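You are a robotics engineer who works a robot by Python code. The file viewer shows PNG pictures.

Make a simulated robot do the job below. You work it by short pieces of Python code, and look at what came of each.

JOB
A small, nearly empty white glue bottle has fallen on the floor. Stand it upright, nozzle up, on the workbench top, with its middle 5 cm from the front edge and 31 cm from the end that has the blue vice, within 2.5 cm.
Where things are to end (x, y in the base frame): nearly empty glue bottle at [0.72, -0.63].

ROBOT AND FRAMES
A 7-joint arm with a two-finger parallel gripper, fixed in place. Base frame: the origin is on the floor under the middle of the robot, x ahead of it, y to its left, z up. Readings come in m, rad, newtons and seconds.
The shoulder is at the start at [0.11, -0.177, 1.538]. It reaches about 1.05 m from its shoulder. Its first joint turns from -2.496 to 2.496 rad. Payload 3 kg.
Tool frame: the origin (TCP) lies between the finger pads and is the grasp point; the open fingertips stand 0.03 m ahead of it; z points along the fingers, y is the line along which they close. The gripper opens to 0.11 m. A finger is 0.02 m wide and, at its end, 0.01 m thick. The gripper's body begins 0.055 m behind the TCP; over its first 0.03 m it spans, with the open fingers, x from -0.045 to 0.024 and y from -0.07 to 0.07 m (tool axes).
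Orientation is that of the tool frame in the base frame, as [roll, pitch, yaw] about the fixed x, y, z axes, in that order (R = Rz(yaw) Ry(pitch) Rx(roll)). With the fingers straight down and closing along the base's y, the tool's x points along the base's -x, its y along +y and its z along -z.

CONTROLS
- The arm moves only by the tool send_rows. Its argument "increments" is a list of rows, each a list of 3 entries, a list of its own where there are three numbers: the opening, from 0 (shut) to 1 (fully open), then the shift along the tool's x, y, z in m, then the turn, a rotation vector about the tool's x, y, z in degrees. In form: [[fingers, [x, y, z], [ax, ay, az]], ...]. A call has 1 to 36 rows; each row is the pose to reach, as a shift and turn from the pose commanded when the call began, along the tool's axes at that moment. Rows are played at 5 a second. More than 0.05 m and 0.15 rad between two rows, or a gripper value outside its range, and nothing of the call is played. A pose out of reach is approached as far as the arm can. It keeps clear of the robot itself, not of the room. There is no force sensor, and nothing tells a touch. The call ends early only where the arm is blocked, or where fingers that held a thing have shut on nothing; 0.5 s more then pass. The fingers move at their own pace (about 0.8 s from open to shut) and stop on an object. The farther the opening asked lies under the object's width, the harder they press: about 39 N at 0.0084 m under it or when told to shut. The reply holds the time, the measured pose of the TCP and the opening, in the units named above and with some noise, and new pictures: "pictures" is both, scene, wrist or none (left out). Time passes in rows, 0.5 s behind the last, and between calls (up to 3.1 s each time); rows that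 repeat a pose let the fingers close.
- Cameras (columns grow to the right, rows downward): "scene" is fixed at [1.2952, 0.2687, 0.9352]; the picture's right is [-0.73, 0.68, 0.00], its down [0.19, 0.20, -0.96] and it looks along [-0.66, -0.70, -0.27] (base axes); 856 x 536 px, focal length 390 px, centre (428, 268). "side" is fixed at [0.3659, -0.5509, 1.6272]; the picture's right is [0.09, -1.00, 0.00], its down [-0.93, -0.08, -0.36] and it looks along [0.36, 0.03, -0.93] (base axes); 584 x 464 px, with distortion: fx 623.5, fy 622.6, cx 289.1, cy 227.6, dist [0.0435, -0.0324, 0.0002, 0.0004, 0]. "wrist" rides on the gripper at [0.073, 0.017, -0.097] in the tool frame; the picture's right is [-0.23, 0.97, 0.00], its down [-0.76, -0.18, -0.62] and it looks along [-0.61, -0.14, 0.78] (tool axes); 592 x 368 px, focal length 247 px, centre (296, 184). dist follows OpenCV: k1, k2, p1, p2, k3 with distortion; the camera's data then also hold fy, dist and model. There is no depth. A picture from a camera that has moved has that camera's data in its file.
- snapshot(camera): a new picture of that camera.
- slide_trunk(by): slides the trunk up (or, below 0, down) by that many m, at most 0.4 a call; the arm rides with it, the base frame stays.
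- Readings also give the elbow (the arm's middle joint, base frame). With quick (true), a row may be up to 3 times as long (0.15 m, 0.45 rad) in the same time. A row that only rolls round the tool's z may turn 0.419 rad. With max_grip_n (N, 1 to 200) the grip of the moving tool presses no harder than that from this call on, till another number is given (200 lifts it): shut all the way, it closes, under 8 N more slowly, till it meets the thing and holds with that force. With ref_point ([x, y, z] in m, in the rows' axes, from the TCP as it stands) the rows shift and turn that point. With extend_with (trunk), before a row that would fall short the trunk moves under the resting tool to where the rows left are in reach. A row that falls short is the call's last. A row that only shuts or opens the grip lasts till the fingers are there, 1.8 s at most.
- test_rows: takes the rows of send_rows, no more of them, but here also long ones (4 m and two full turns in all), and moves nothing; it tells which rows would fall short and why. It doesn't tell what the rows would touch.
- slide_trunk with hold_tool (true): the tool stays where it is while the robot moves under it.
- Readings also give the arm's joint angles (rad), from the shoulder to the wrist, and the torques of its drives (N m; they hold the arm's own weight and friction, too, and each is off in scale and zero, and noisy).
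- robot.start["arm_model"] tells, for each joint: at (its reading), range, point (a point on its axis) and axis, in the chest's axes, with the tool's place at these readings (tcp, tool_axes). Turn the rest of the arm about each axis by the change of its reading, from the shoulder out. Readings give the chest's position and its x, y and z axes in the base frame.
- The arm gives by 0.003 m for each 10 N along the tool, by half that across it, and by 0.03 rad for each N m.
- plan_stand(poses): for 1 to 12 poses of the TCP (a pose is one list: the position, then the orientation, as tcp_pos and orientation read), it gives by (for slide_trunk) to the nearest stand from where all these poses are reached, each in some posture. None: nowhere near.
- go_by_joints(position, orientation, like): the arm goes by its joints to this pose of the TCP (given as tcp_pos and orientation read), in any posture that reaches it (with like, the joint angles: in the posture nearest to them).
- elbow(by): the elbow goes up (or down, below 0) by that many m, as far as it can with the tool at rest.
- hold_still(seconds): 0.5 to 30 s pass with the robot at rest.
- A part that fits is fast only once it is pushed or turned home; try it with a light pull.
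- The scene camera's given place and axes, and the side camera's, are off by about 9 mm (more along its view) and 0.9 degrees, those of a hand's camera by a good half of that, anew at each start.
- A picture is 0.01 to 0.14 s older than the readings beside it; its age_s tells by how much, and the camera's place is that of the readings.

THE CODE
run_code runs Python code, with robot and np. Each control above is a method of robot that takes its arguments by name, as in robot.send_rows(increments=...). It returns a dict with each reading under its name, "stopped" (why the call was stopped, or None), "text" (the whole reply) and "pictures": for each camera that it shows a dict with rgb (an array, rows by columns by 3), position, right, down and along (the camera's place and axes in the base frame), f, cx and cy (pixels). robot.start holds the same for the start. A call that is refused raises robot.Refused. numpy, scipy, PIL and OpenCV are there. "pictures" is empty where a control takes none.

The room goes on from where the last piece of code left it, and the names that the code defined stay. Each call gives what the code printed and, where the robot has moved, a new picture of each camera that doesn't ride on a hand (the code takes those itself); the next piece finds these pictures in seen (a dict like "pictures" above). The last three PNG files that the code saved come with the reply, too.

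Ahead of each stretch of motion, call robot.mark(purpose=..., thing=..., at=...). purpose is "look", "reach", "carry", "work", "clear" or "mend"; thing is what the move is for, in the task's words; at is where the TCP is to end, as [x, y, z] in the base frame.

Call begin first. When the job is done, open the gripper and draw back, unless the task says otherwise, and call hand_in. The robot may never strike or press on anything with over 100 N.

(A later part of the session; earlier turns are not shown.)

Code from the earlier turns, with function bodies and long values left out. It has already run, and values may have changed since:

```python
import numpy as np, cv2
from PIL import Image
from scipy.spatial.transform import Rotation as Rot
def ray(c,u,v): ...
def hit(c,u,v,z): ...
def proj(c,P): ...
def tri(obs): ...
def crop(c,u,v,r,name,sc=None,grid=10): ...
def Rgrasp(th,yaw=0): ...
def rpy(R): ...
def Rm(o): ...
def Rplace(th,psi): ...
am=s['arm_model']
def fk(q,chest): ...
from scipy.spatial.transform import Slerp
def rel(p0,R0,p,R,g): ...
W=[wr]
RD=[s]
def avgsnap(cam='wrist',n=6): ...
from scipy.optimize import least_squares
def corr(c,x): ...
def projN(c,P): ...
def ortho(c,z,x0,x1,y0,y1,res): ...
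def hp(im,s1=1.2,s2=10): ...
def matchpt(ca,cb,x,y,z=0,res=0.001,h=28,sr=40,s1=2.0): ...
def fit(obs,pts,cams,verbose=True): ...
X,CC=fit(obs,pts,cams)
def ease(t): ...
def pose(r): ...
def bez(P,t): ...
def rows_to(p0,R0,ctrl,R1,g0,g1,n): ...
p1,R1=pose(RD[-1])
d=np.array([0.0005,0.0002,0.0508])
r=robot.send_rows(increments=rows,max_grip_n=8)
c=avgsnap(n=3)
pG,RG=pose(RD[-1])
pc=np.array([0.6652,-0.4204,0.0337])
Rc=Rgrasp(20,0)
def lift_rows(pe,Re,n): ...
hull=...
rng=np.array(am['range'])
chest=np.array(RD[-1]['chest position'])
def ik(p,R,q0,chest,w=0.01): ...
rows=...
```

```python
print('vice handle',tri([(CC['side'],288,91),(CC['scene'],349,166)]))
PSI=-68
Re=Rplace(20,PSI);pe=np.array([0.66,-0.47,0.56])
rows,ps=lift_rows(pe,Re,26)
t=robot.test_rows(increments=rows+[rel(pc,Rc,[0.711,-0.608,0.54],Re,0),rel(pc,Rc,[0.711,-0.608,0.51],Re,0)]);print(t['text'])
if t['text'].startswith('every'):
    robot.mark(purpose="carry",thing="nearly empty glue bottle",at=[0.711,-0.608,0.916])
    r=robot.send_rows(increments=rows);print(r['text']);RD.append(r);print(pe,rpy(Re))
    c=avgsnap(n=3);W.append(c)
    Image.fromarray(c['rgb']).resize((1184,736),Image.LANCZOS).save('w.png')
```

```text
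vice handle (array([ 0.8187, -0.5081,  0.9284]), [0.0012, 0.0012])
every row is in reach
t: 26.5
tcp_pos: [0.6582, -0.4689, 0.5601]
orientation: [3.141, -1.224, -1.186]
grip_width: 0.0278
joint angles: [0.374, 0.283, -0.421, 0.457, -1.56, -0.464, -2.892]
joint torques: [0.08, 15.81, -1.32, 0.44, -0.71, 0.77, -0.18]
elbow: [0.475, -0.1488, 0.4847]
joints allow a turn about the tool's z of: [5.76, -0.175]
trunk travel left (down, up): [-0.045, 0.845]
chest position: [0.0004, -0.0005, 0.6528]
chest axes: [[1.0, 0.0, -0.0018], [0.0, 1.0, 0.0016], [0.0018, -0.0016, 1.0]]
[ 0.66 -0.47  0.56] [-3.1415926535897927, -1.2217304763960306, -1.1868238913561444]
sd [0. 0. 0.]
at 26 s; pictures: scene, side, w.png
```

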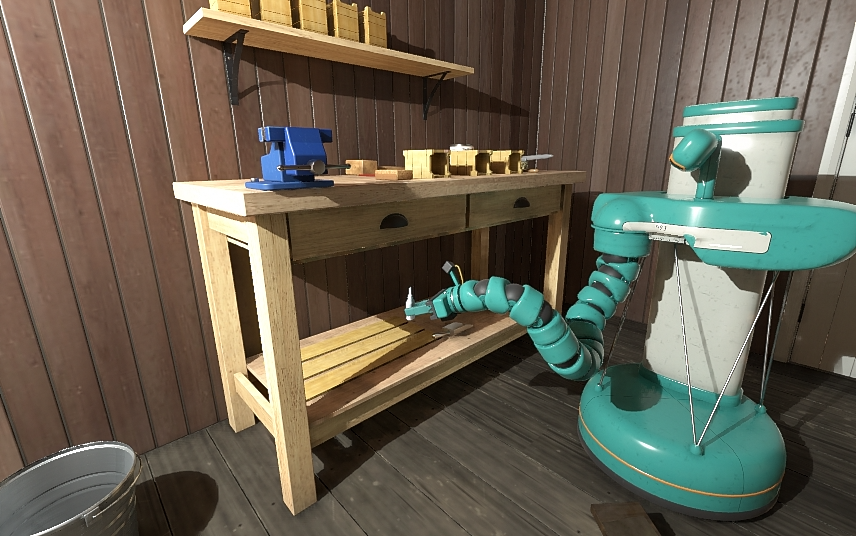

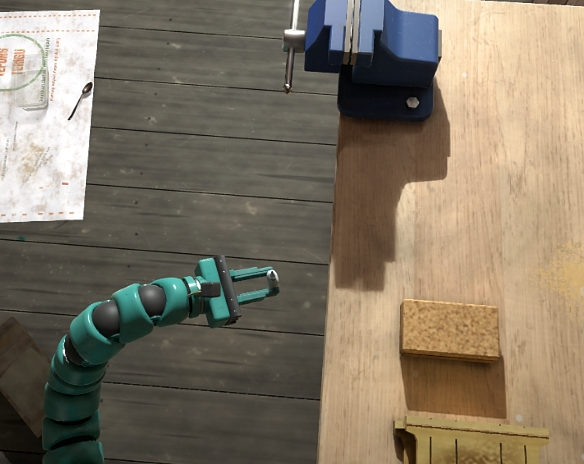

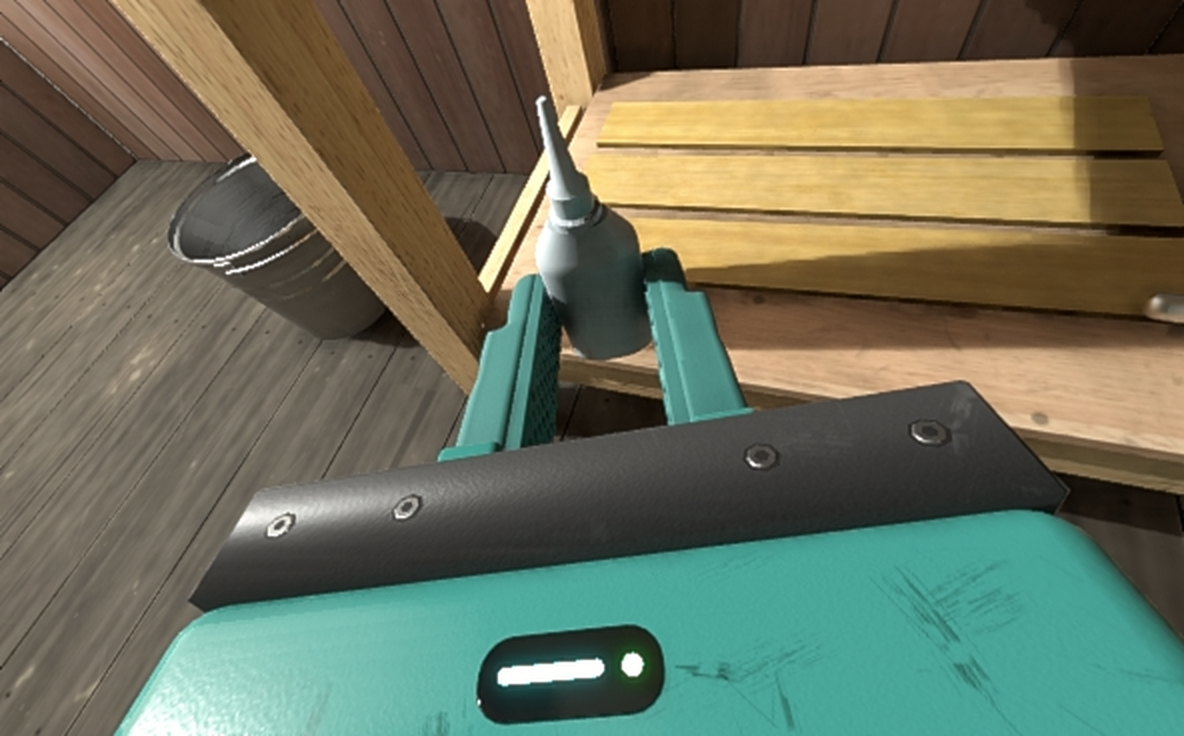

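```python
S5=dict(seen)
t=robot.test_rows(increments=[rel(pe,Re,[0.712,-0.609,0.54],Re,0),rel(pe,Re,[0.712,-0.609,0.51],Re,0)]);print(t['text'])
robot.mark(purpose="carry",thing="nearly empty glue bottle",at=[0.711,-0.608,0.916])
r=robot.slide_trunk(by=0.4);print(r['text']);RD.append(r)
c=avgsnap(n=4);W.append(c)
Image.fromarray(c['rgb']).resize((1184,736),Image.LANCZOS).save('w.png')
sc6=avgsnap('scene',4);si6=avgsnap('side',4)
crop(sc6,410,145,55,'a.png')
```

```text
every row is in reach
t: 28.9
tcp_pos: [0.6594, -0.469, 0.6055]
orientation: [3.137, -1.224, -1.182]
grip_width: 0.0278
joint angles: [0.419, 0.293, -0.468, 0.447, -1.621, -0.461, -2.896]
joint torques: [0.13, 15.37, -2.05, 0.73, -0.67, 0.89, -0.12]
elbow: [0.4752, -0.1488, 0.5311]
out of reach, approached as far as the arm can: row 1
trunk travel left (down, up): [-0.075, 0.815]
chest position: [0.0013, -0.0014, 0.6826]
chest axes: [[1.0, -0.0001, -0.0018], [0.0001, 1.0, 0.0016], [0.0018, -0.0016, 1.0]]
sd [0. 0. 0.]
sd [0. 0. 0.]
sd [0. 0. 0.]
at 29 s; pictures: scene, side, w.png, a.png
```

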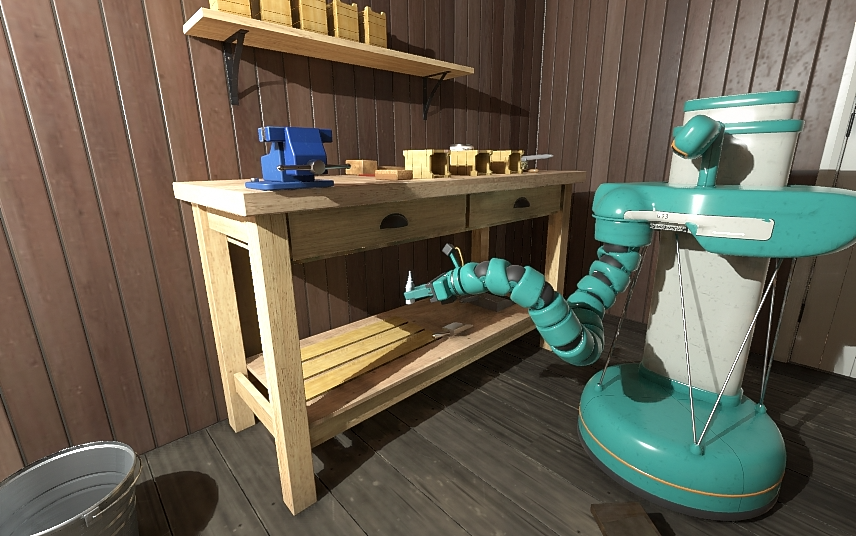

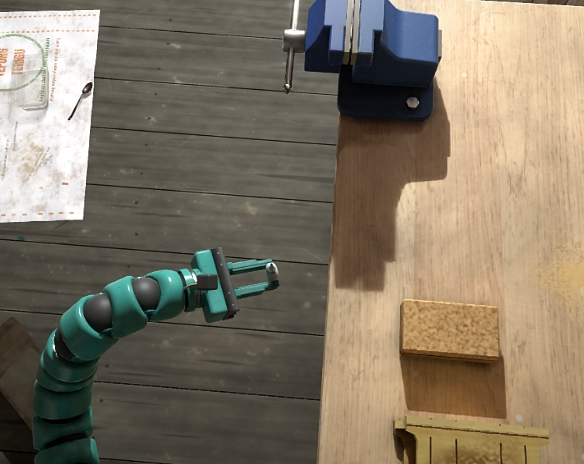

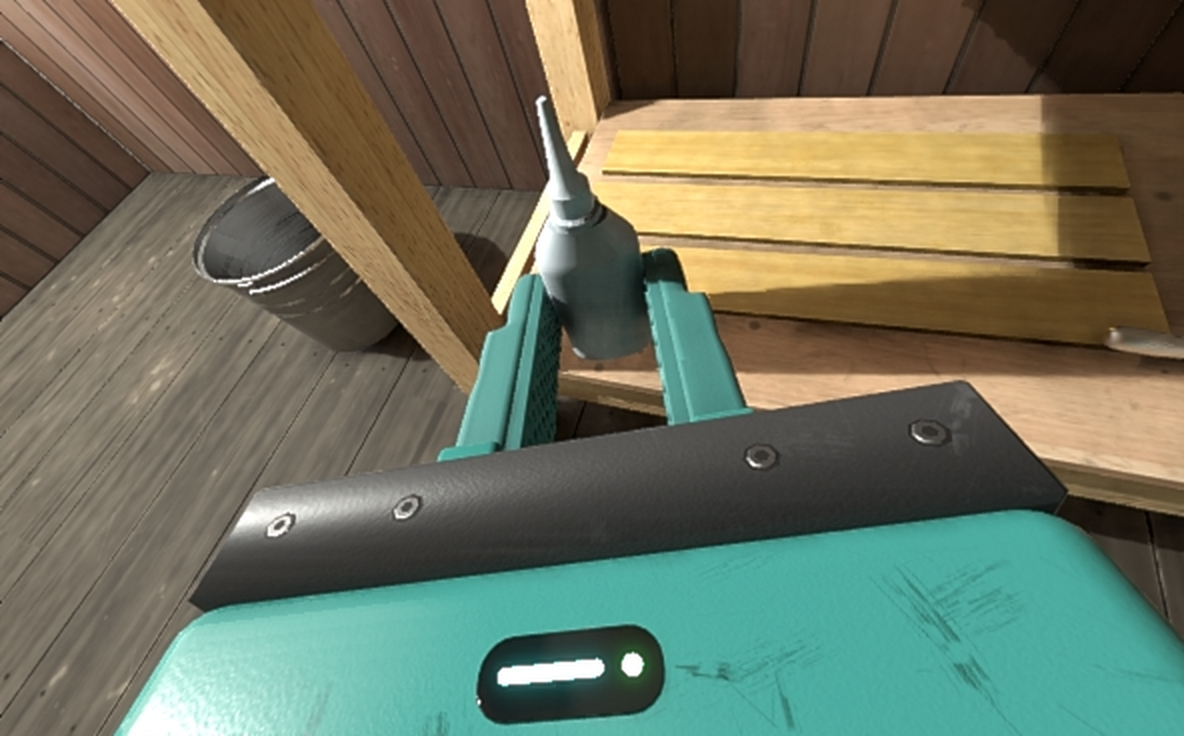

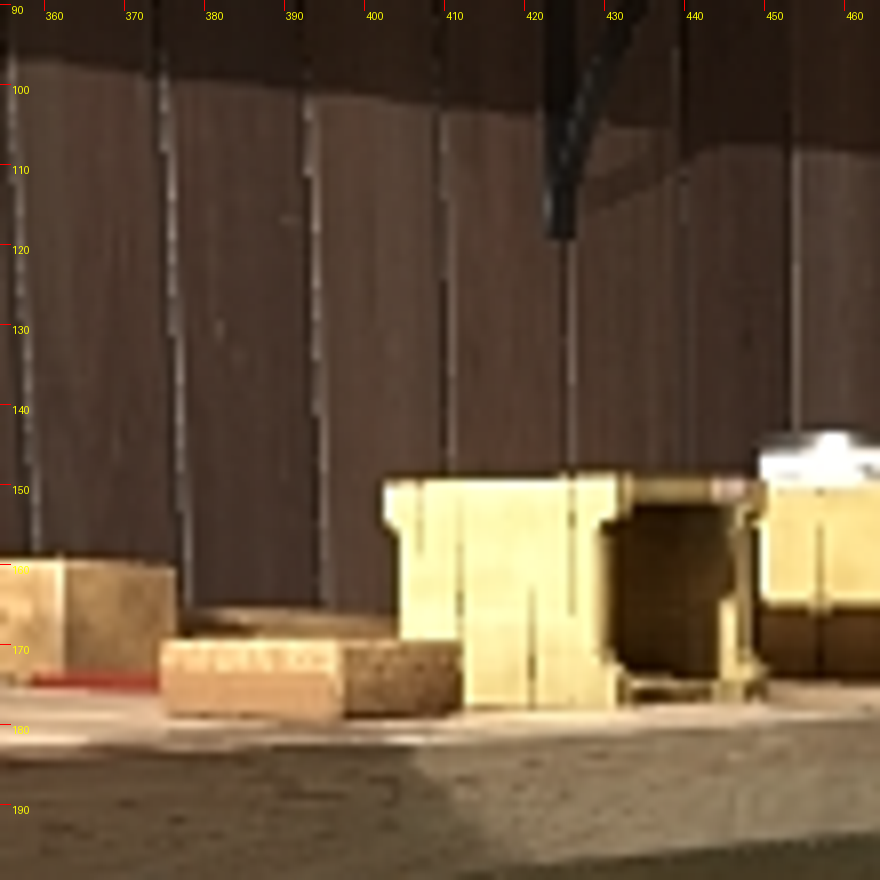

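```python
print({k:v for k,v in RD[-1].items() if k not in('pictures','text')})
p6,R6=pose(RD[-1]);chest=np.array(RD[-1]['chest position'])
print(fk(RD[-1]['joint angles'],chest))
for dz in (0.0,0.02,0.05,0.1,0.2,0.35,-0.05):
    print(dz,robot.test_rows(increments=[rel(p6,Re,p6+[0,0,dz],Re,0)])['text'])
print(robot.test_rows(increments=[rel(p6,Re,p6+[0,0,.35],Re,0),rel(p6,Re,[0.712,-0.609,0.94],Re,0),rel(p6,Re,[0.712,-0.609,0.91],Re,0)])['text'])
print(robot.plan_stand(poses=[[0.66,-0.47,0.96]+rpy(Re),[0.712,-0.609,0.94]+rpy(Re),[0.712,-0.609,0.91]+rpy(Re)])['text'])
crop(sc6,600,280,130,'a.png',grid=20)
```

```text
{'stopped': None, 't': 28.9, 'tcp_pos': [0.6594, -0.469, 0.6055], 'orientation': [3.137, -1.224, -1.182], 'grip_width': 0.0278, 'joint angles': [0.419, 0.293, -0.468, 0.447, -1.621, -0.461, -2.896], 'joint torques': [0.13, 15.37, -2.05, 0.73, -0.67, 0.89, -0.12], 'elbow': [0.4752, -0.1488, 0.5311], 'out of reach, approached as far as the arm can': 'row 1', 'trunk travel left (down, up)': [-0.075, 0.815], 'chest position': [0.0013, -0.0014, 0.6826], 'chest axes': [[1.0, -0.0001, -0.0018], [0.0001, 1.0, 0.0016], [0.0018, -0.0016, 1.0]]}
(array([ 0.6259, -0.4873,  0.5048]), array([[ 0.1271, -0.9269,  0.3533],
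       [-0.313 , -0.3754, -0.8724],
       [ 0.9412,  0.0003, -0.3378]]), array([[ 0.1086, -0.1757,  0.7678],
       [ 0.1565, -0.1971,  0.5648],
       [ 0.2242, -0.2686,  0.4894],
       [ 0.4508, -0.1616,  0.4673],
       [ 0.4774, -0.1857,  0.5216],
       [ 0.5569, -0.3172,  0.5706],
       [ 0.5781, -0.3695,  0.5503]]))
0.0 every row is in reach
0.02 every row is in reach
0.05 every row is in reach
0.1 every row is in reach
0.2 every row is in reach
0.35 every row is in reach
-0.05 every row is in reach
would fall short: row 2, 3 (row 2: joint 2 at its end (1 is at the shoulder); short by 0.11 m and 0.0 rad; the last pose is in reach with the trunk moved by 0.05 m; with extend_with the robot looks for a place from which the rows are in reach)
by: 0.1
at 29 s; pictures: scene, side, a.png
```

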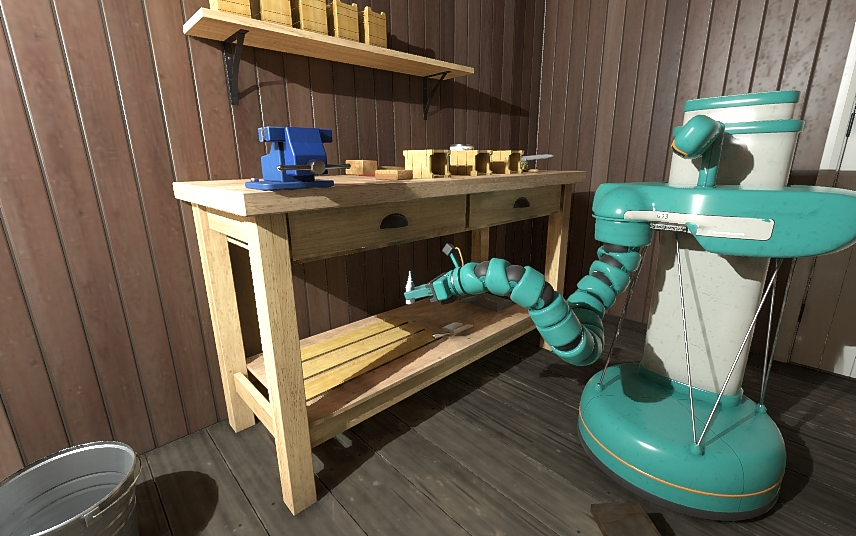

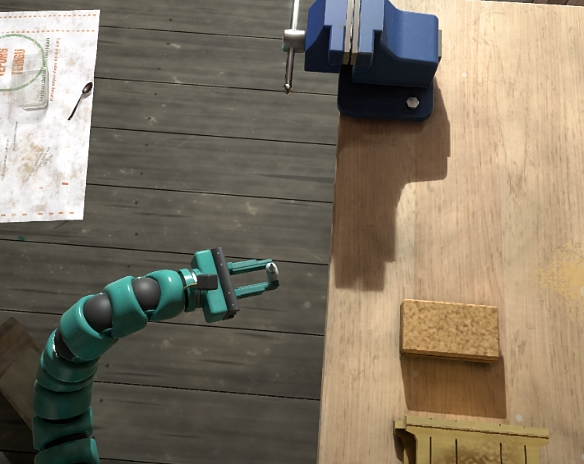

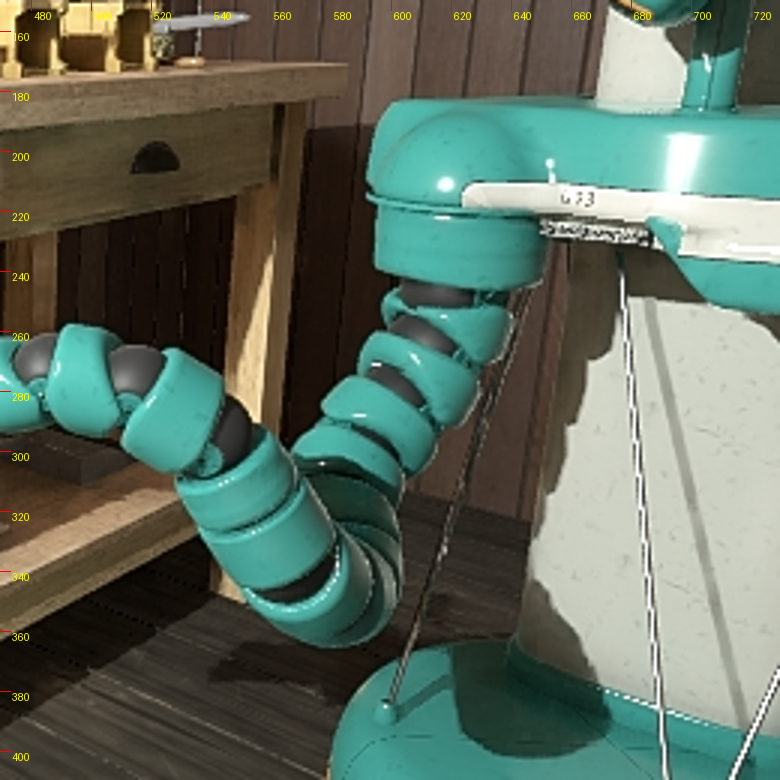

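```python
robot.mark(purpose="carry",thing="nearly empty glue bottle",at=[0.711,-0.608,0.916])
r=robot.slide_trunk(by=0.36);print(r['text']);RD.append(r)
c=avgsnap(n=4);W.append(c)
Image.fromarray(c['rgb']).resize((1184,736),Image.LANCZOS).save('w.png')
```

```text
t: 33.5
tcp_pos: [0.6602, -0.4706, 0.9652]
orientation: [3.137, -1.224, -1.182]
grip_width: 0.0278
joint angles: [0.417, 0.293, -0.466, 0.447, -1.618, -0.461, -2.897]
joint torques: [0.7, 15.28, -2.03, 1.35, -0.68, 0.98, -0.18]
elbow: [0.4756, -0.1482, 0.8839]
trunk travel left (down, up): [-0.435, 0.455]
chest position: [0.0009, -0.0022, 1.0417]
chest axes: [[1.0, 0.0, -0.0019], [0.0, 1.0, 0.0017], [0.0019, -0.0017, 1.0]]
sd [0. 0. 0.]
at 34 s; pictures: scene, side, w.png
```

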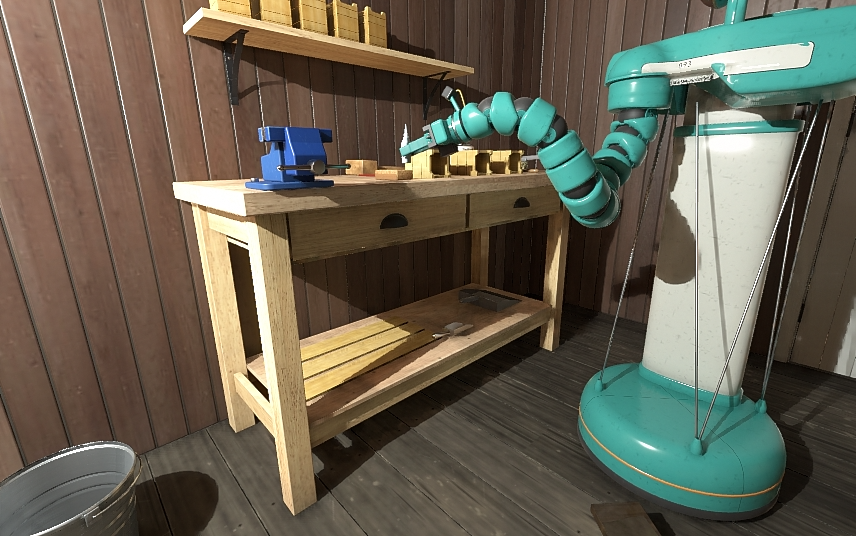

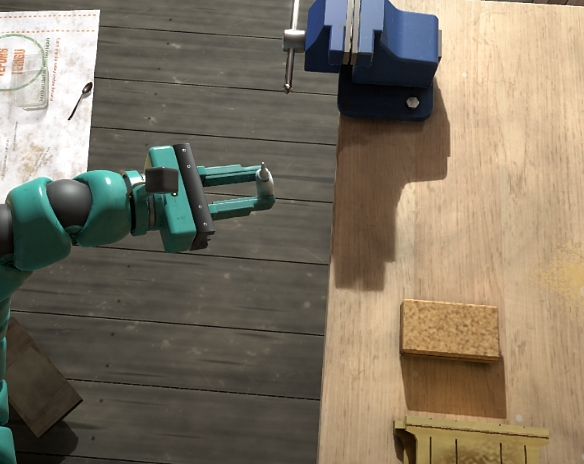

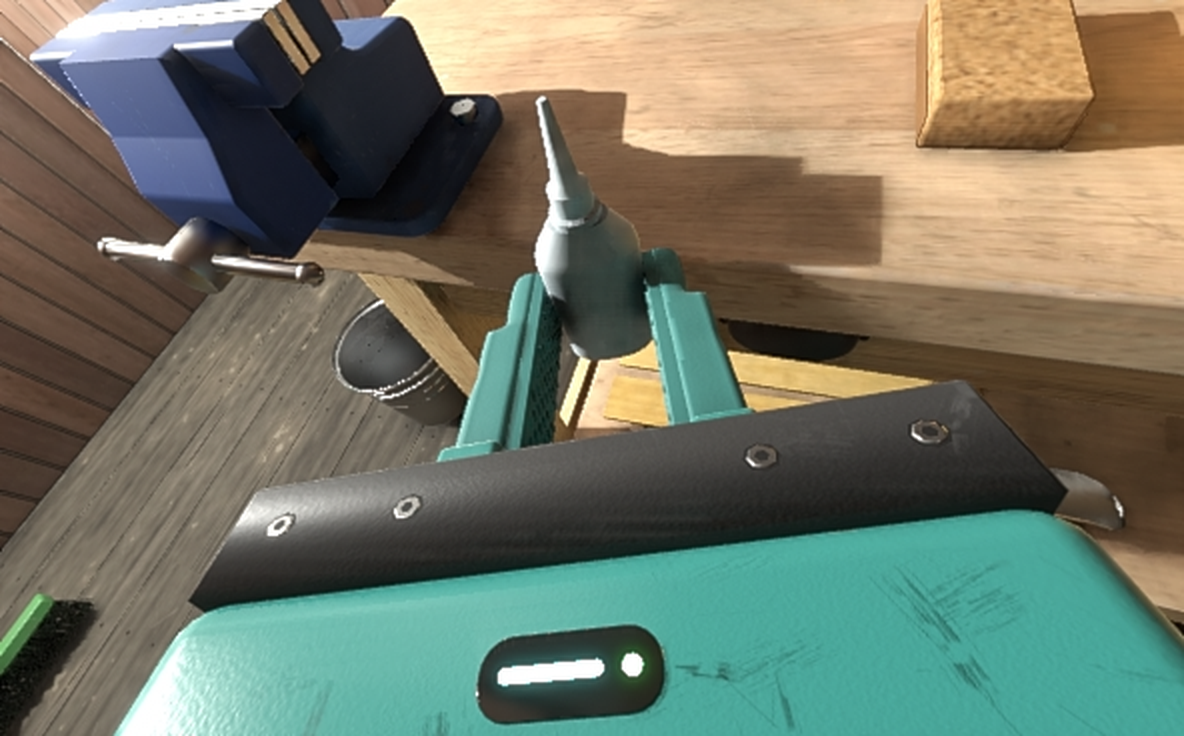

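```python
sc7=corr(avgsnap('scene',6),X[12:18]);si7=corr(avgsnap('side',6),X[6:12]);c7=corr(W[7],X[:6])
crop(sc7,408,144,28,'a.png');crop(si7,262,186,35,'b.png')
ims=[ortho(c,0.88,0.45,0.92,-0.85,-0.55,0.0007) for c in (c7,si7,CC['w0'])]
Image.fromarray(np.vstack(ims)).save('c.png')
p7,R7=pose(RD[-1]);print(p7,W[7]['position']-R7@[0.0725,0.0165,-0.097])
Bt=Rc.T@(np.array([0.7003,-0.4202,0.0098])-[0.6647,-0.4202,0.034]);Tt=Rc.T@(np.array([0.613,-0.4202,0.0098])-[0.6647,-0.4202,0.034])
print(Bt,Tt,p7+R7@Bt)
for c in (sc7,si7,c7):print(proj(c,p7+R7@Bt),proj(c,p7+R7@Tt))
```

```text
sd [0. 0. 0.]
sd [0. 0. 0.]
[ 0.6602 -0.4706  0.9652] [ 0.659  -0.4701  0.9647]
[-0.0252  0.      0.0349] [0.0569 0.     0.0051] [ 0.6693 -0.4931  0.9297]
[405.9714 164.4321] [404.8874 126.3376]
[265.8666 194.5535] [262.8416 161.5683]
[306.4956 169.488 ] [270.6256  51.7573]
at 34 s; pictures: a.png, b.png, c.png
```

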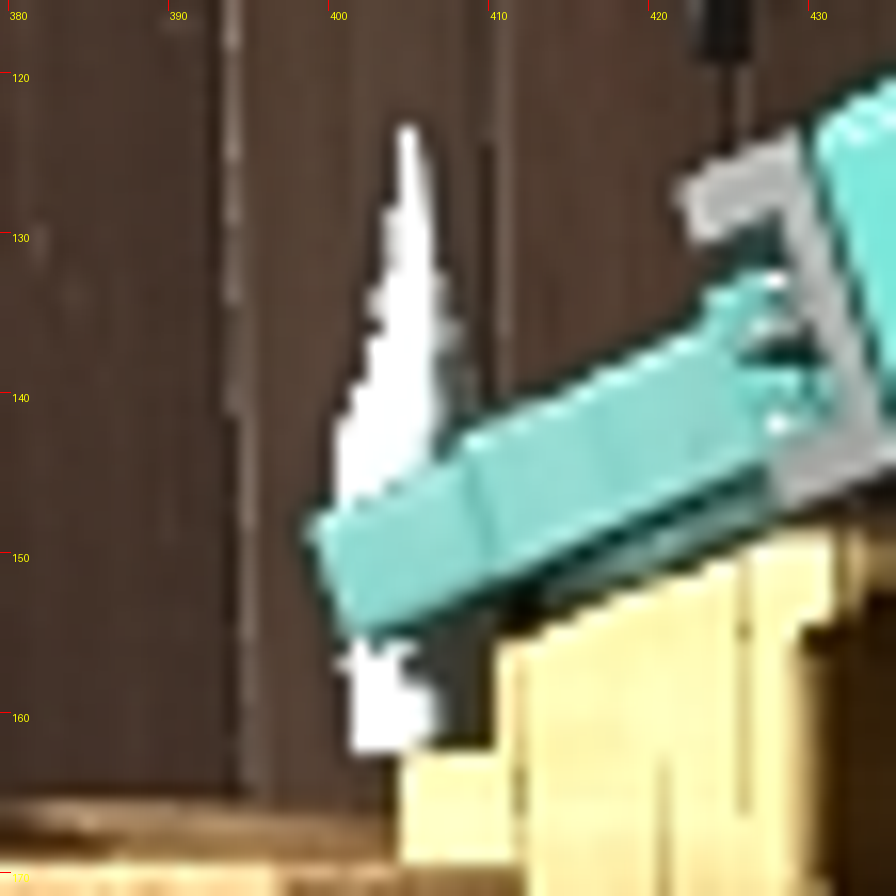

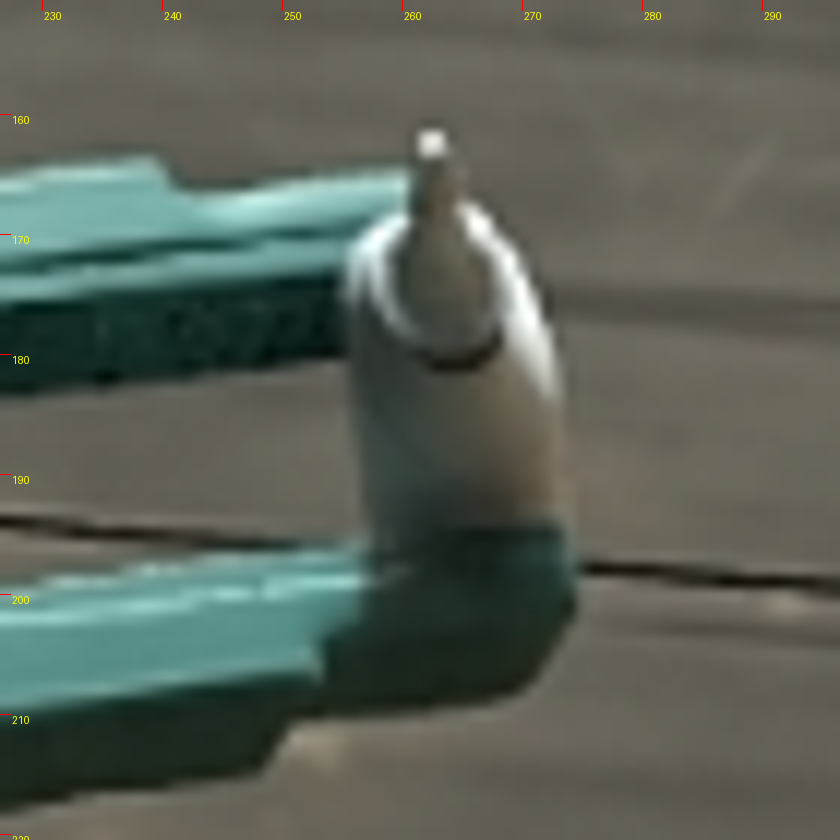

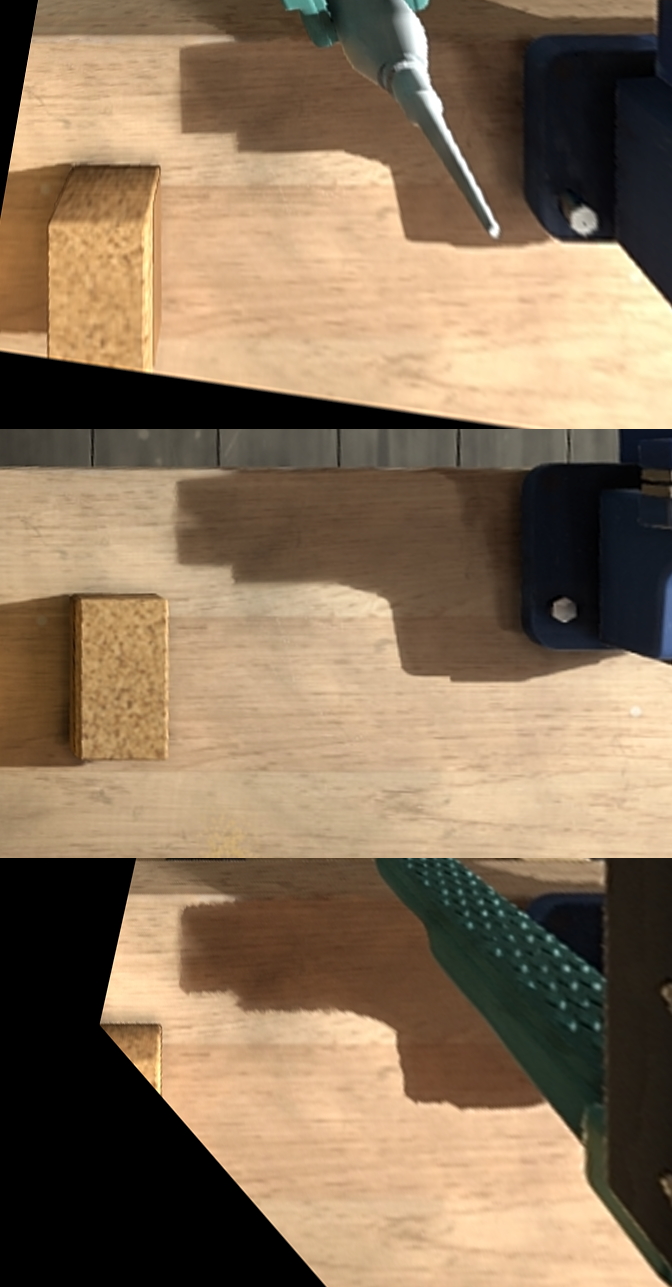

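```python
bm=[(180,130),(236,148),(390,168),(407,236),(200,240),(260,210),(330,210),(300,290),(220,310),(400,310),(450,370),(520,300),(600,360),(100,100),(300,360),(180,55)]
bobs=[];bpts=[]
for k,(i,j) in enumerate(bm):
    x,y=0.45+i*.0007,-0.55-j*.0007;out=[];bpts.append([x,y]);bobs.append(('w7',k,proj(c7,[x,y,.88])))
    for n,c in (('side',si7),('w0',CC['w0'])):
        P,q=matchpt(c7,c,x,y,z=.88,res=0.0007,h=26,sr=12,s1=1.5)
        if P is not None and q>0.65 and not(n=='w0' and k in(8,13,14,12,11)):
            bobs.append((n,k,proj(c,P)))
            T=tri([(c7,*proj(c7,[x,y,.88])),(c,*proj(c,P))])
            out.append((n,np.round((P[:2]-[x,y])*1000,1).tolist(),round(float(q),2),round(T[0][2],4),T[1][0]))
    print(k,out)
```

```text
0 [('side', [-2.4, -1.7], 0.96, np.float64(0.8776), 0.0007), ('w0', [0.1, -0.6], 0.95, np.float64(0.8793), 0.0002)]
1 [('side', [-2.4, -2.0], 0.97, np.float64(0.8775), 0.0008), ('w0', [0.8, -0.5], 0.96, np.float64(0.8805), 0.0004)]
2 [('side', [-0.8, -2.6], 0.98, np.float64(0.8776), 0.0004), ('w0', [2.1, -1.4], 0.96, np.float64(0.8789), 0.0009)]
3 [('side', [-1.3, -3.0], 0.98, np.float64(0.8775), 0.0007), ('w0', [1.5, -1.4], 0.97, np.float64(0.8786), 0.0006)]
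4 [('side', [-1.4, -2.1], 0.86, np.float64(0.8782), 0.0003)]
5 [('side', [-1.8, -1.9], 0.92, np.float64(0.8781), 0.0006), ('w0', [0.2, -0.9], 0.91, np.float64(0.8789), 0.0002)]
6 [('side', [-1.5, -2.2], 0.87, np.float64(0.8779), 0.0006), ('w0', [0.6, -1.2], 0.86, np.float64(0.8783), 0.0003)]
7 [('side', [-1.8, -2.7], 0.9, np.float64(0.8778), 0.0007), ('w0', [0.5, -1.7], 0.95, np.float64(0.8781), 0.0004)]
8 [('side', [-2.1, -2.6], 0.94, np.float64(0.8778), 0.0006)]
9 [('side', [-1.2, -3.0], 0.9, np.float64(0.8778), 0.0006), ('w0', [0.7, -2.2], 0.95, np.float64(0.8769), 0.0003)]
10 [('side', [-1.5, -3.6], 0.9, np.float64(0.8775), 0.0009), ('w0', [0.8, -2.8], 0.93, np.float64(0.8762), 0.0002)]
11 [('side', [-0.7, -3.1], 0.87, np.float64(0.8778), 0.0006)]
12 [('side', [-0.6, -3.9], 0.87, np.float64(0.8775), 0.0008)]
13 [('side', [-2.2, -1.1], 0.95, np.float64(0.8781), 0.0006)]
14 [('side', [-1.7, -3.2], 0.89, np.float64(0.8777), 0.0006)]
15 [('side', [-2.0, -2.8], 0.97, np.float64(0.8766), 0.0002), ('w0', [0.4, -0.5], 0.91, np.float64(0.8801), 0.0003)]
at 34 s; pictures: none, as the robot has not moved
```

```python
p7=np.array([0.6597,-0.4704,0.965])
off=Re@Bt
tgt=np.array([0.719,-0.6285,0.878])-off;print(tgt)
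hov=tgt+[0,0,0.012]
rows=rows_to(p7,Re,[p7*0.4+0.6*np.r_[tgt[:2],0.965],np.r_[tgt[:2],0.955],hov],Re,0,0,10)
t=robot.test_rows(increments=rows+[rel(p7,Re,tgt-[0,0,.003],Re,0)]);print(t['text'])
if t['text'].startswith('every'):
    robot.mark(purpose="carry",thing="nearly empty glue bottle",at=tgt.round(3).tolist())
    r=robot.send_rows(increments=rows);print(r['text']);RD.append(r)
    c=avgsnap(n=4);W.append(c)
    Image.fromarray(c['rgb']).resize((1184,736),Image.LANCZOS).save('w.png')
    sc8=corr(avgsnap('scene',6),X[12:18]);si8=corr(avgsnap('side',6),X[6:12]);c8=corr(W[8],X[:6])
    crop(sc8,365,165,28,'a.png');crop(si8,370,195,60,'b.png')
```

```text
[ 0.7099 -0.6061  0.9136]
every row is in reach
t: 36.0
tcp_pos: [0.7091, -0.6053, 0.9253]
orientation: [3.141, -1.225, -1.185]
grip_width: 0.0278
joint angles: [0.754, 0.328, -0.391, 0.337, -1.246, -0.433, -2.686]
joint torques: [0.82, 17.33, -2.6, 3.89, -1.01, 0.8, -0.14]
elbow: [0.4886, -0.2929, 0.8725]
joints allow a turn about the tool's z of: [5.585, -0.524]
trunk travel left (down, up): [-0.435, 0.455]
chest position: [0.0021, -0.0017, 1.0426]
chest axes: [[1.0, -0.0001, -0.0019], [0.0001, 1.0, 0.0022], [0.0019, -0.0022, 1.0]]
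sd [0. 0. 0.]
sd [0. 0. 0.]
sd [0. 0. 0.]
at 36 s; pictures: scene, side, w.png, a.png, b.png
```

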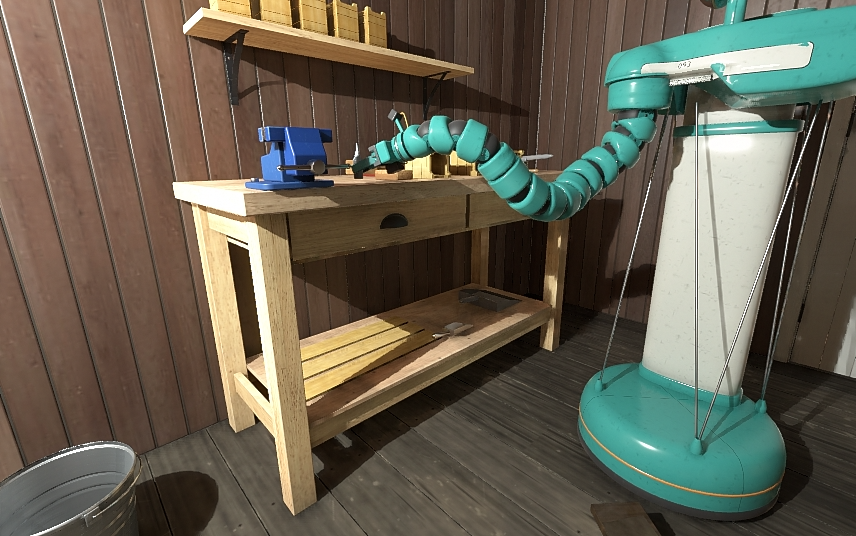

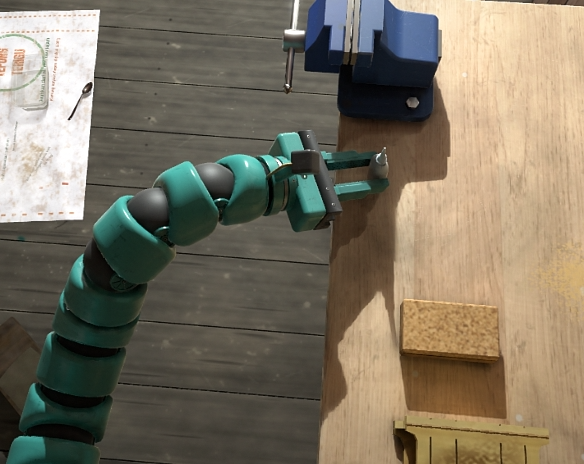

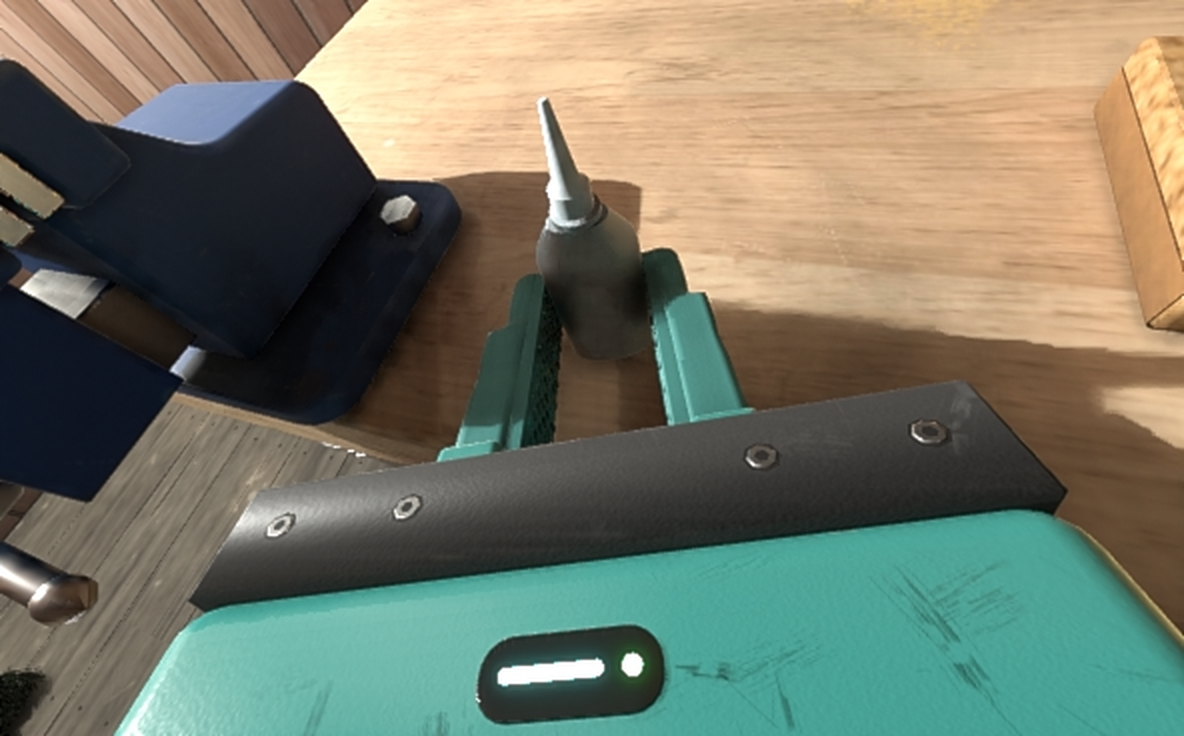

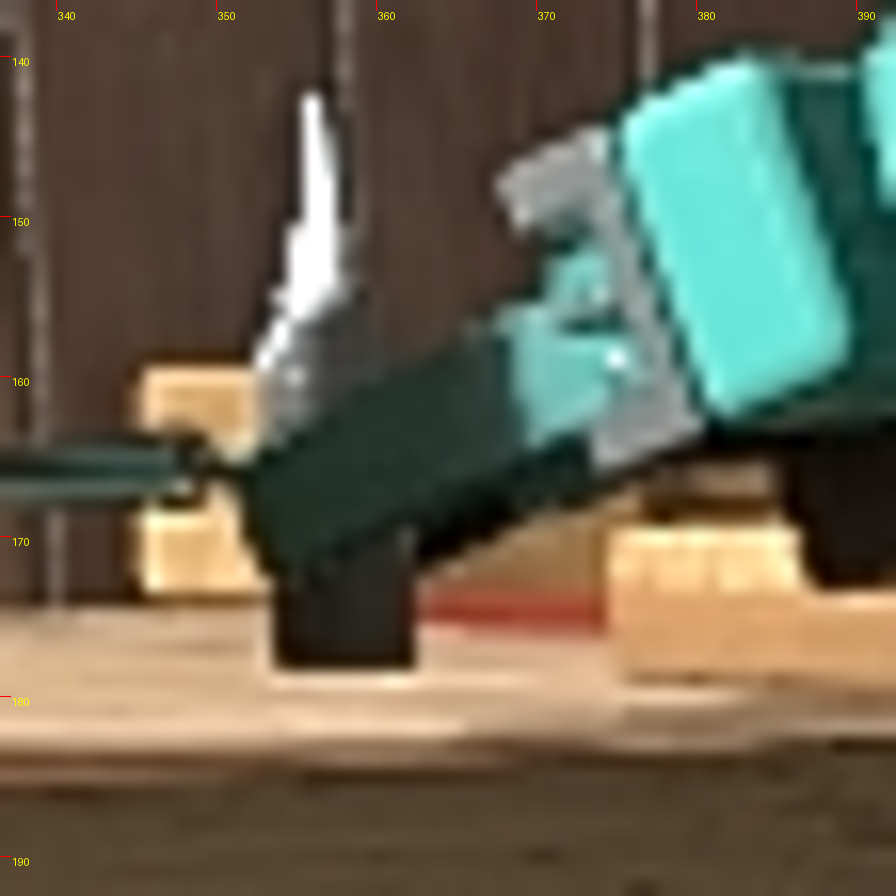

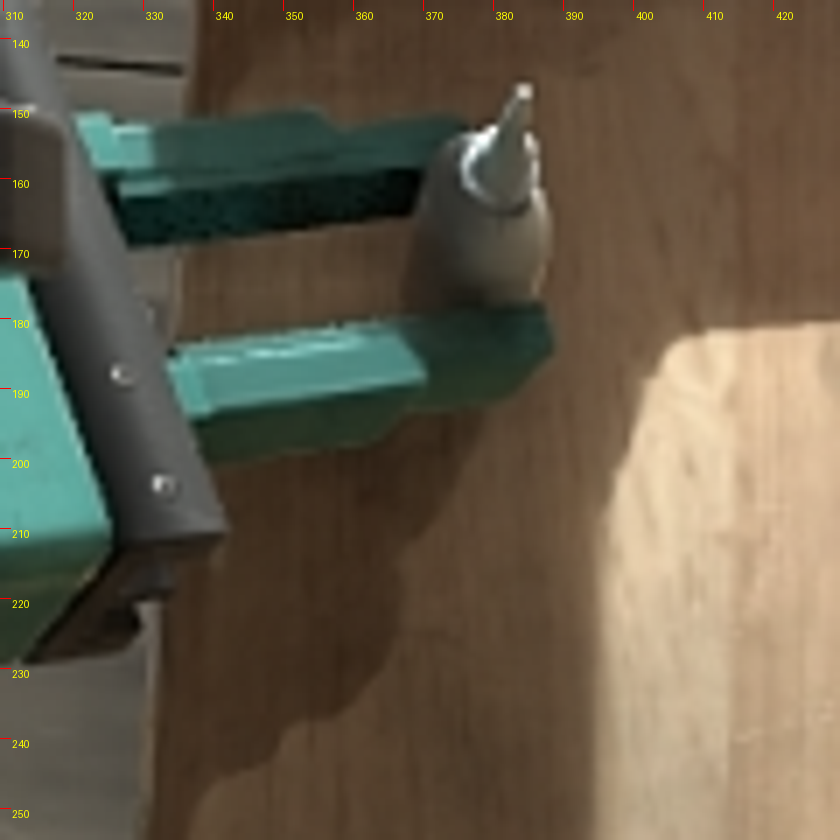

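```python
p8,R8=pose(RD[-1]);print(p8,W[8]['position']-R8@[0.0725,0.0165,-0.097],'base',p8+R8@Bt)
print(sc8['rgb'][174:190,355:361].mean((1,2)).round());print(sc7['rgb'][174:190,355:361].mean((1,2)).round())
def hity(c,u,v,y):
    o,d=ray(c,u,v);return o+d*(y-o[1])/d[1]
print('base',hity(sc8,358.5,178.9,-0.62),'edge',hity(sc8,358.5,185.0,-0.576))
for (x,y) in ((0.66,-0.753),(0.68,-0.70),(0.63,-0.70),(0.73,-0.77),(0.765,-0.81),(0.60,-0.72),(0.61,-0.77),(0.62,-0.675),(0.87,-0.8)):
    out=[]
    for n,c in (('side',si8),('w7',c7)):
        P,q=matchpt(c8,c,x,y,z=.878,res=0.0007,h=26,sr=12,s1=1.5)
        if P is not None and q>.6:
            T=tri([(c8,*proj(c8,[x,y,.878])),(c,*proj(c,P))]);out.append((n,np.round((P[:2]-[x,y])*1000,1).tolist(),round(float(q),2),round(float(T[0][2]),4),T[1][0]))
    print(x,y,out)
print('end of bench',hit(c8,150,36,.878),hit(c8,183,1,.878),hit(si8,560,5,.878),'front',hit(si8,336.6,160,.878),hit(c8,178,227,.878))
print('tip',tri([(sc8,356.5,142.8),(si8,384.6,148),(c8,272,49.5)]))
```

```text
[ 0.7091 -0.6053  0.9253] [ 0.7085 -0.6058  0.9254] base [ 0.7182 -0.6278  0.8898]
[ 32.  32.  32.  27.  34. 207. 177. 197. 208. 125. 104.  44.  60.  65.
  66.  72.]
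[134. 108. 178. 158. 176. 193. 170. 196. 222. 130. 105.  58.  62.  68.
  69.  75.]
base [ 0.725  -0.62    0.8949] edge [ 0.7546 -0.576   0.8824]
0.66 -0.753 [('side', [-0.4, 0.9], 0.9, 0.8785, 0.0003), ('w7', [1.3, 0.4], 0.87, 0.8803, 0.0005)]
0.68 -0.7 [('side', [-0.4, 1.2], 0.91, 0.8789, 0.0004), ('w7', [1.0, 0.8], 0.89, 0.8784, 0.0006)]
0.63 -0.7 [('side', [-0.3, 1.4], 0.95, 0.8788, 0.0005), ('w7', [1.0, 0.8], 0.94, 0.8787, 0.0005)]
0.73 -0.77 [('side', [-0.3, 0.8], 0.93, 0.8786, 0.0002), ('w7', [1.1, 0.6], 0.86, 0.8788, 0.0006)]
0.765 -0.81 [('side', [-0.5, 0.8], 0.93, 0.8785, 0.0002), ('w7', [1.0, 0.9], 0.91, 0.877, 0.0006)]
0.6 -0.72 [('side', [-0.3, 1.3], 0.95, 0.8785, 0.0005), ('w7', [1.1, 0.5], 0.92, 0.8793, 0.0004)]
0.61 -0.77 [('side', [-0.2, 1.2], 0.97, 0.8785, 0.0004), ('w7', [1.0, 0.6], 0.95, 0.8795, 0.0004)]
0.62 -0.675 [('side', [0.6, 2.7], 0.83, 0.8803, 0.0007), ('w7', [1.8, 1.4], 0.87, 0.8791, 0.0009)]
0.87 -0.8 [('side', [-0.2, 0.3], 0.91, 0.8782, 0.0), ('w7', [1.3, 0.8], 0.91, 0.8724, 0.0004)]
end of bench [ 1.0261 -0.8275  0.878 ] [ 1.0262 -0.9273  0.878 ] [ 1.0267 -0.8867  0.878 ] front [ 0.7494 -0.5778  0.878 ] [ 0.8058 -0.5696  0.878 ]
tip (array([ 0.7171, -0.6274,  0.9819]), [0.0034, 0.0013, 0.0023])
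at 36 s; pictures: none, as the robot has not moved
```

```python
robot.mark(purpose="carry",thing="nearly empty glue bottle",at=[0.709,-0.606,0.913])
rows=rows_to(p8,Re,[p8+[0,0,-0.0124]],Re,0,0,4)
r=robot.send_rows(increments=rows);print(r['text']);RD.append(r)
c=avgsnap(n=4);W.append(c)
sc9=corr(avgsnap('scene',6),X[12:18]);crop(sc9,365,165,28,'a.png')
print(sc9['rgb'][174:190,355:361].mean((1,2)).round())
a=np.hstack([w['rgb'][35:200,240:360] for w in (W[8],W[9])]);a=(255*(a/255.)**0.6).astype(np.uint8)
Image.fromarray(a).resize((1200,825),Image.BICUBIC).save('b.png')
```

```text
t: 37.4
tcp_pos: [0.7089, -0.606, 0.9148]
orientation: [3.141, -1.225, -1.185]
grip_width: 0.0278
joint angles: [0.749, 0.321, -0.386, 0.337, -1.246, -0.428, -2.674]
joint torques: [0.52, 16.97, -3.17, 3.07, -0.97, 0.74, -0.18]
elbow: [0.4864, -0.2914, 0.8616]
joints allow a turn about the tool's z of: [5.585, -0.524]
trunk travel left (down, up): [-0.435, 0.455]
chest position: [0.0021, -0.0017, 1.0426]
chest axes: [[1.0, 0.0, -0.0019], [0.0, 1.0, 0.0023], [0.0019, -0.0023, 1.0]]
sd [0. 0. 0.]
sd [0. 0. 0.]
[42. 37. 24. 17. 19. 18. 17. 16. 14. 44. 98. 48. 59. 65. 65. 71.]
at 37 s; pictures: scene, side, a.png, b.png
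```

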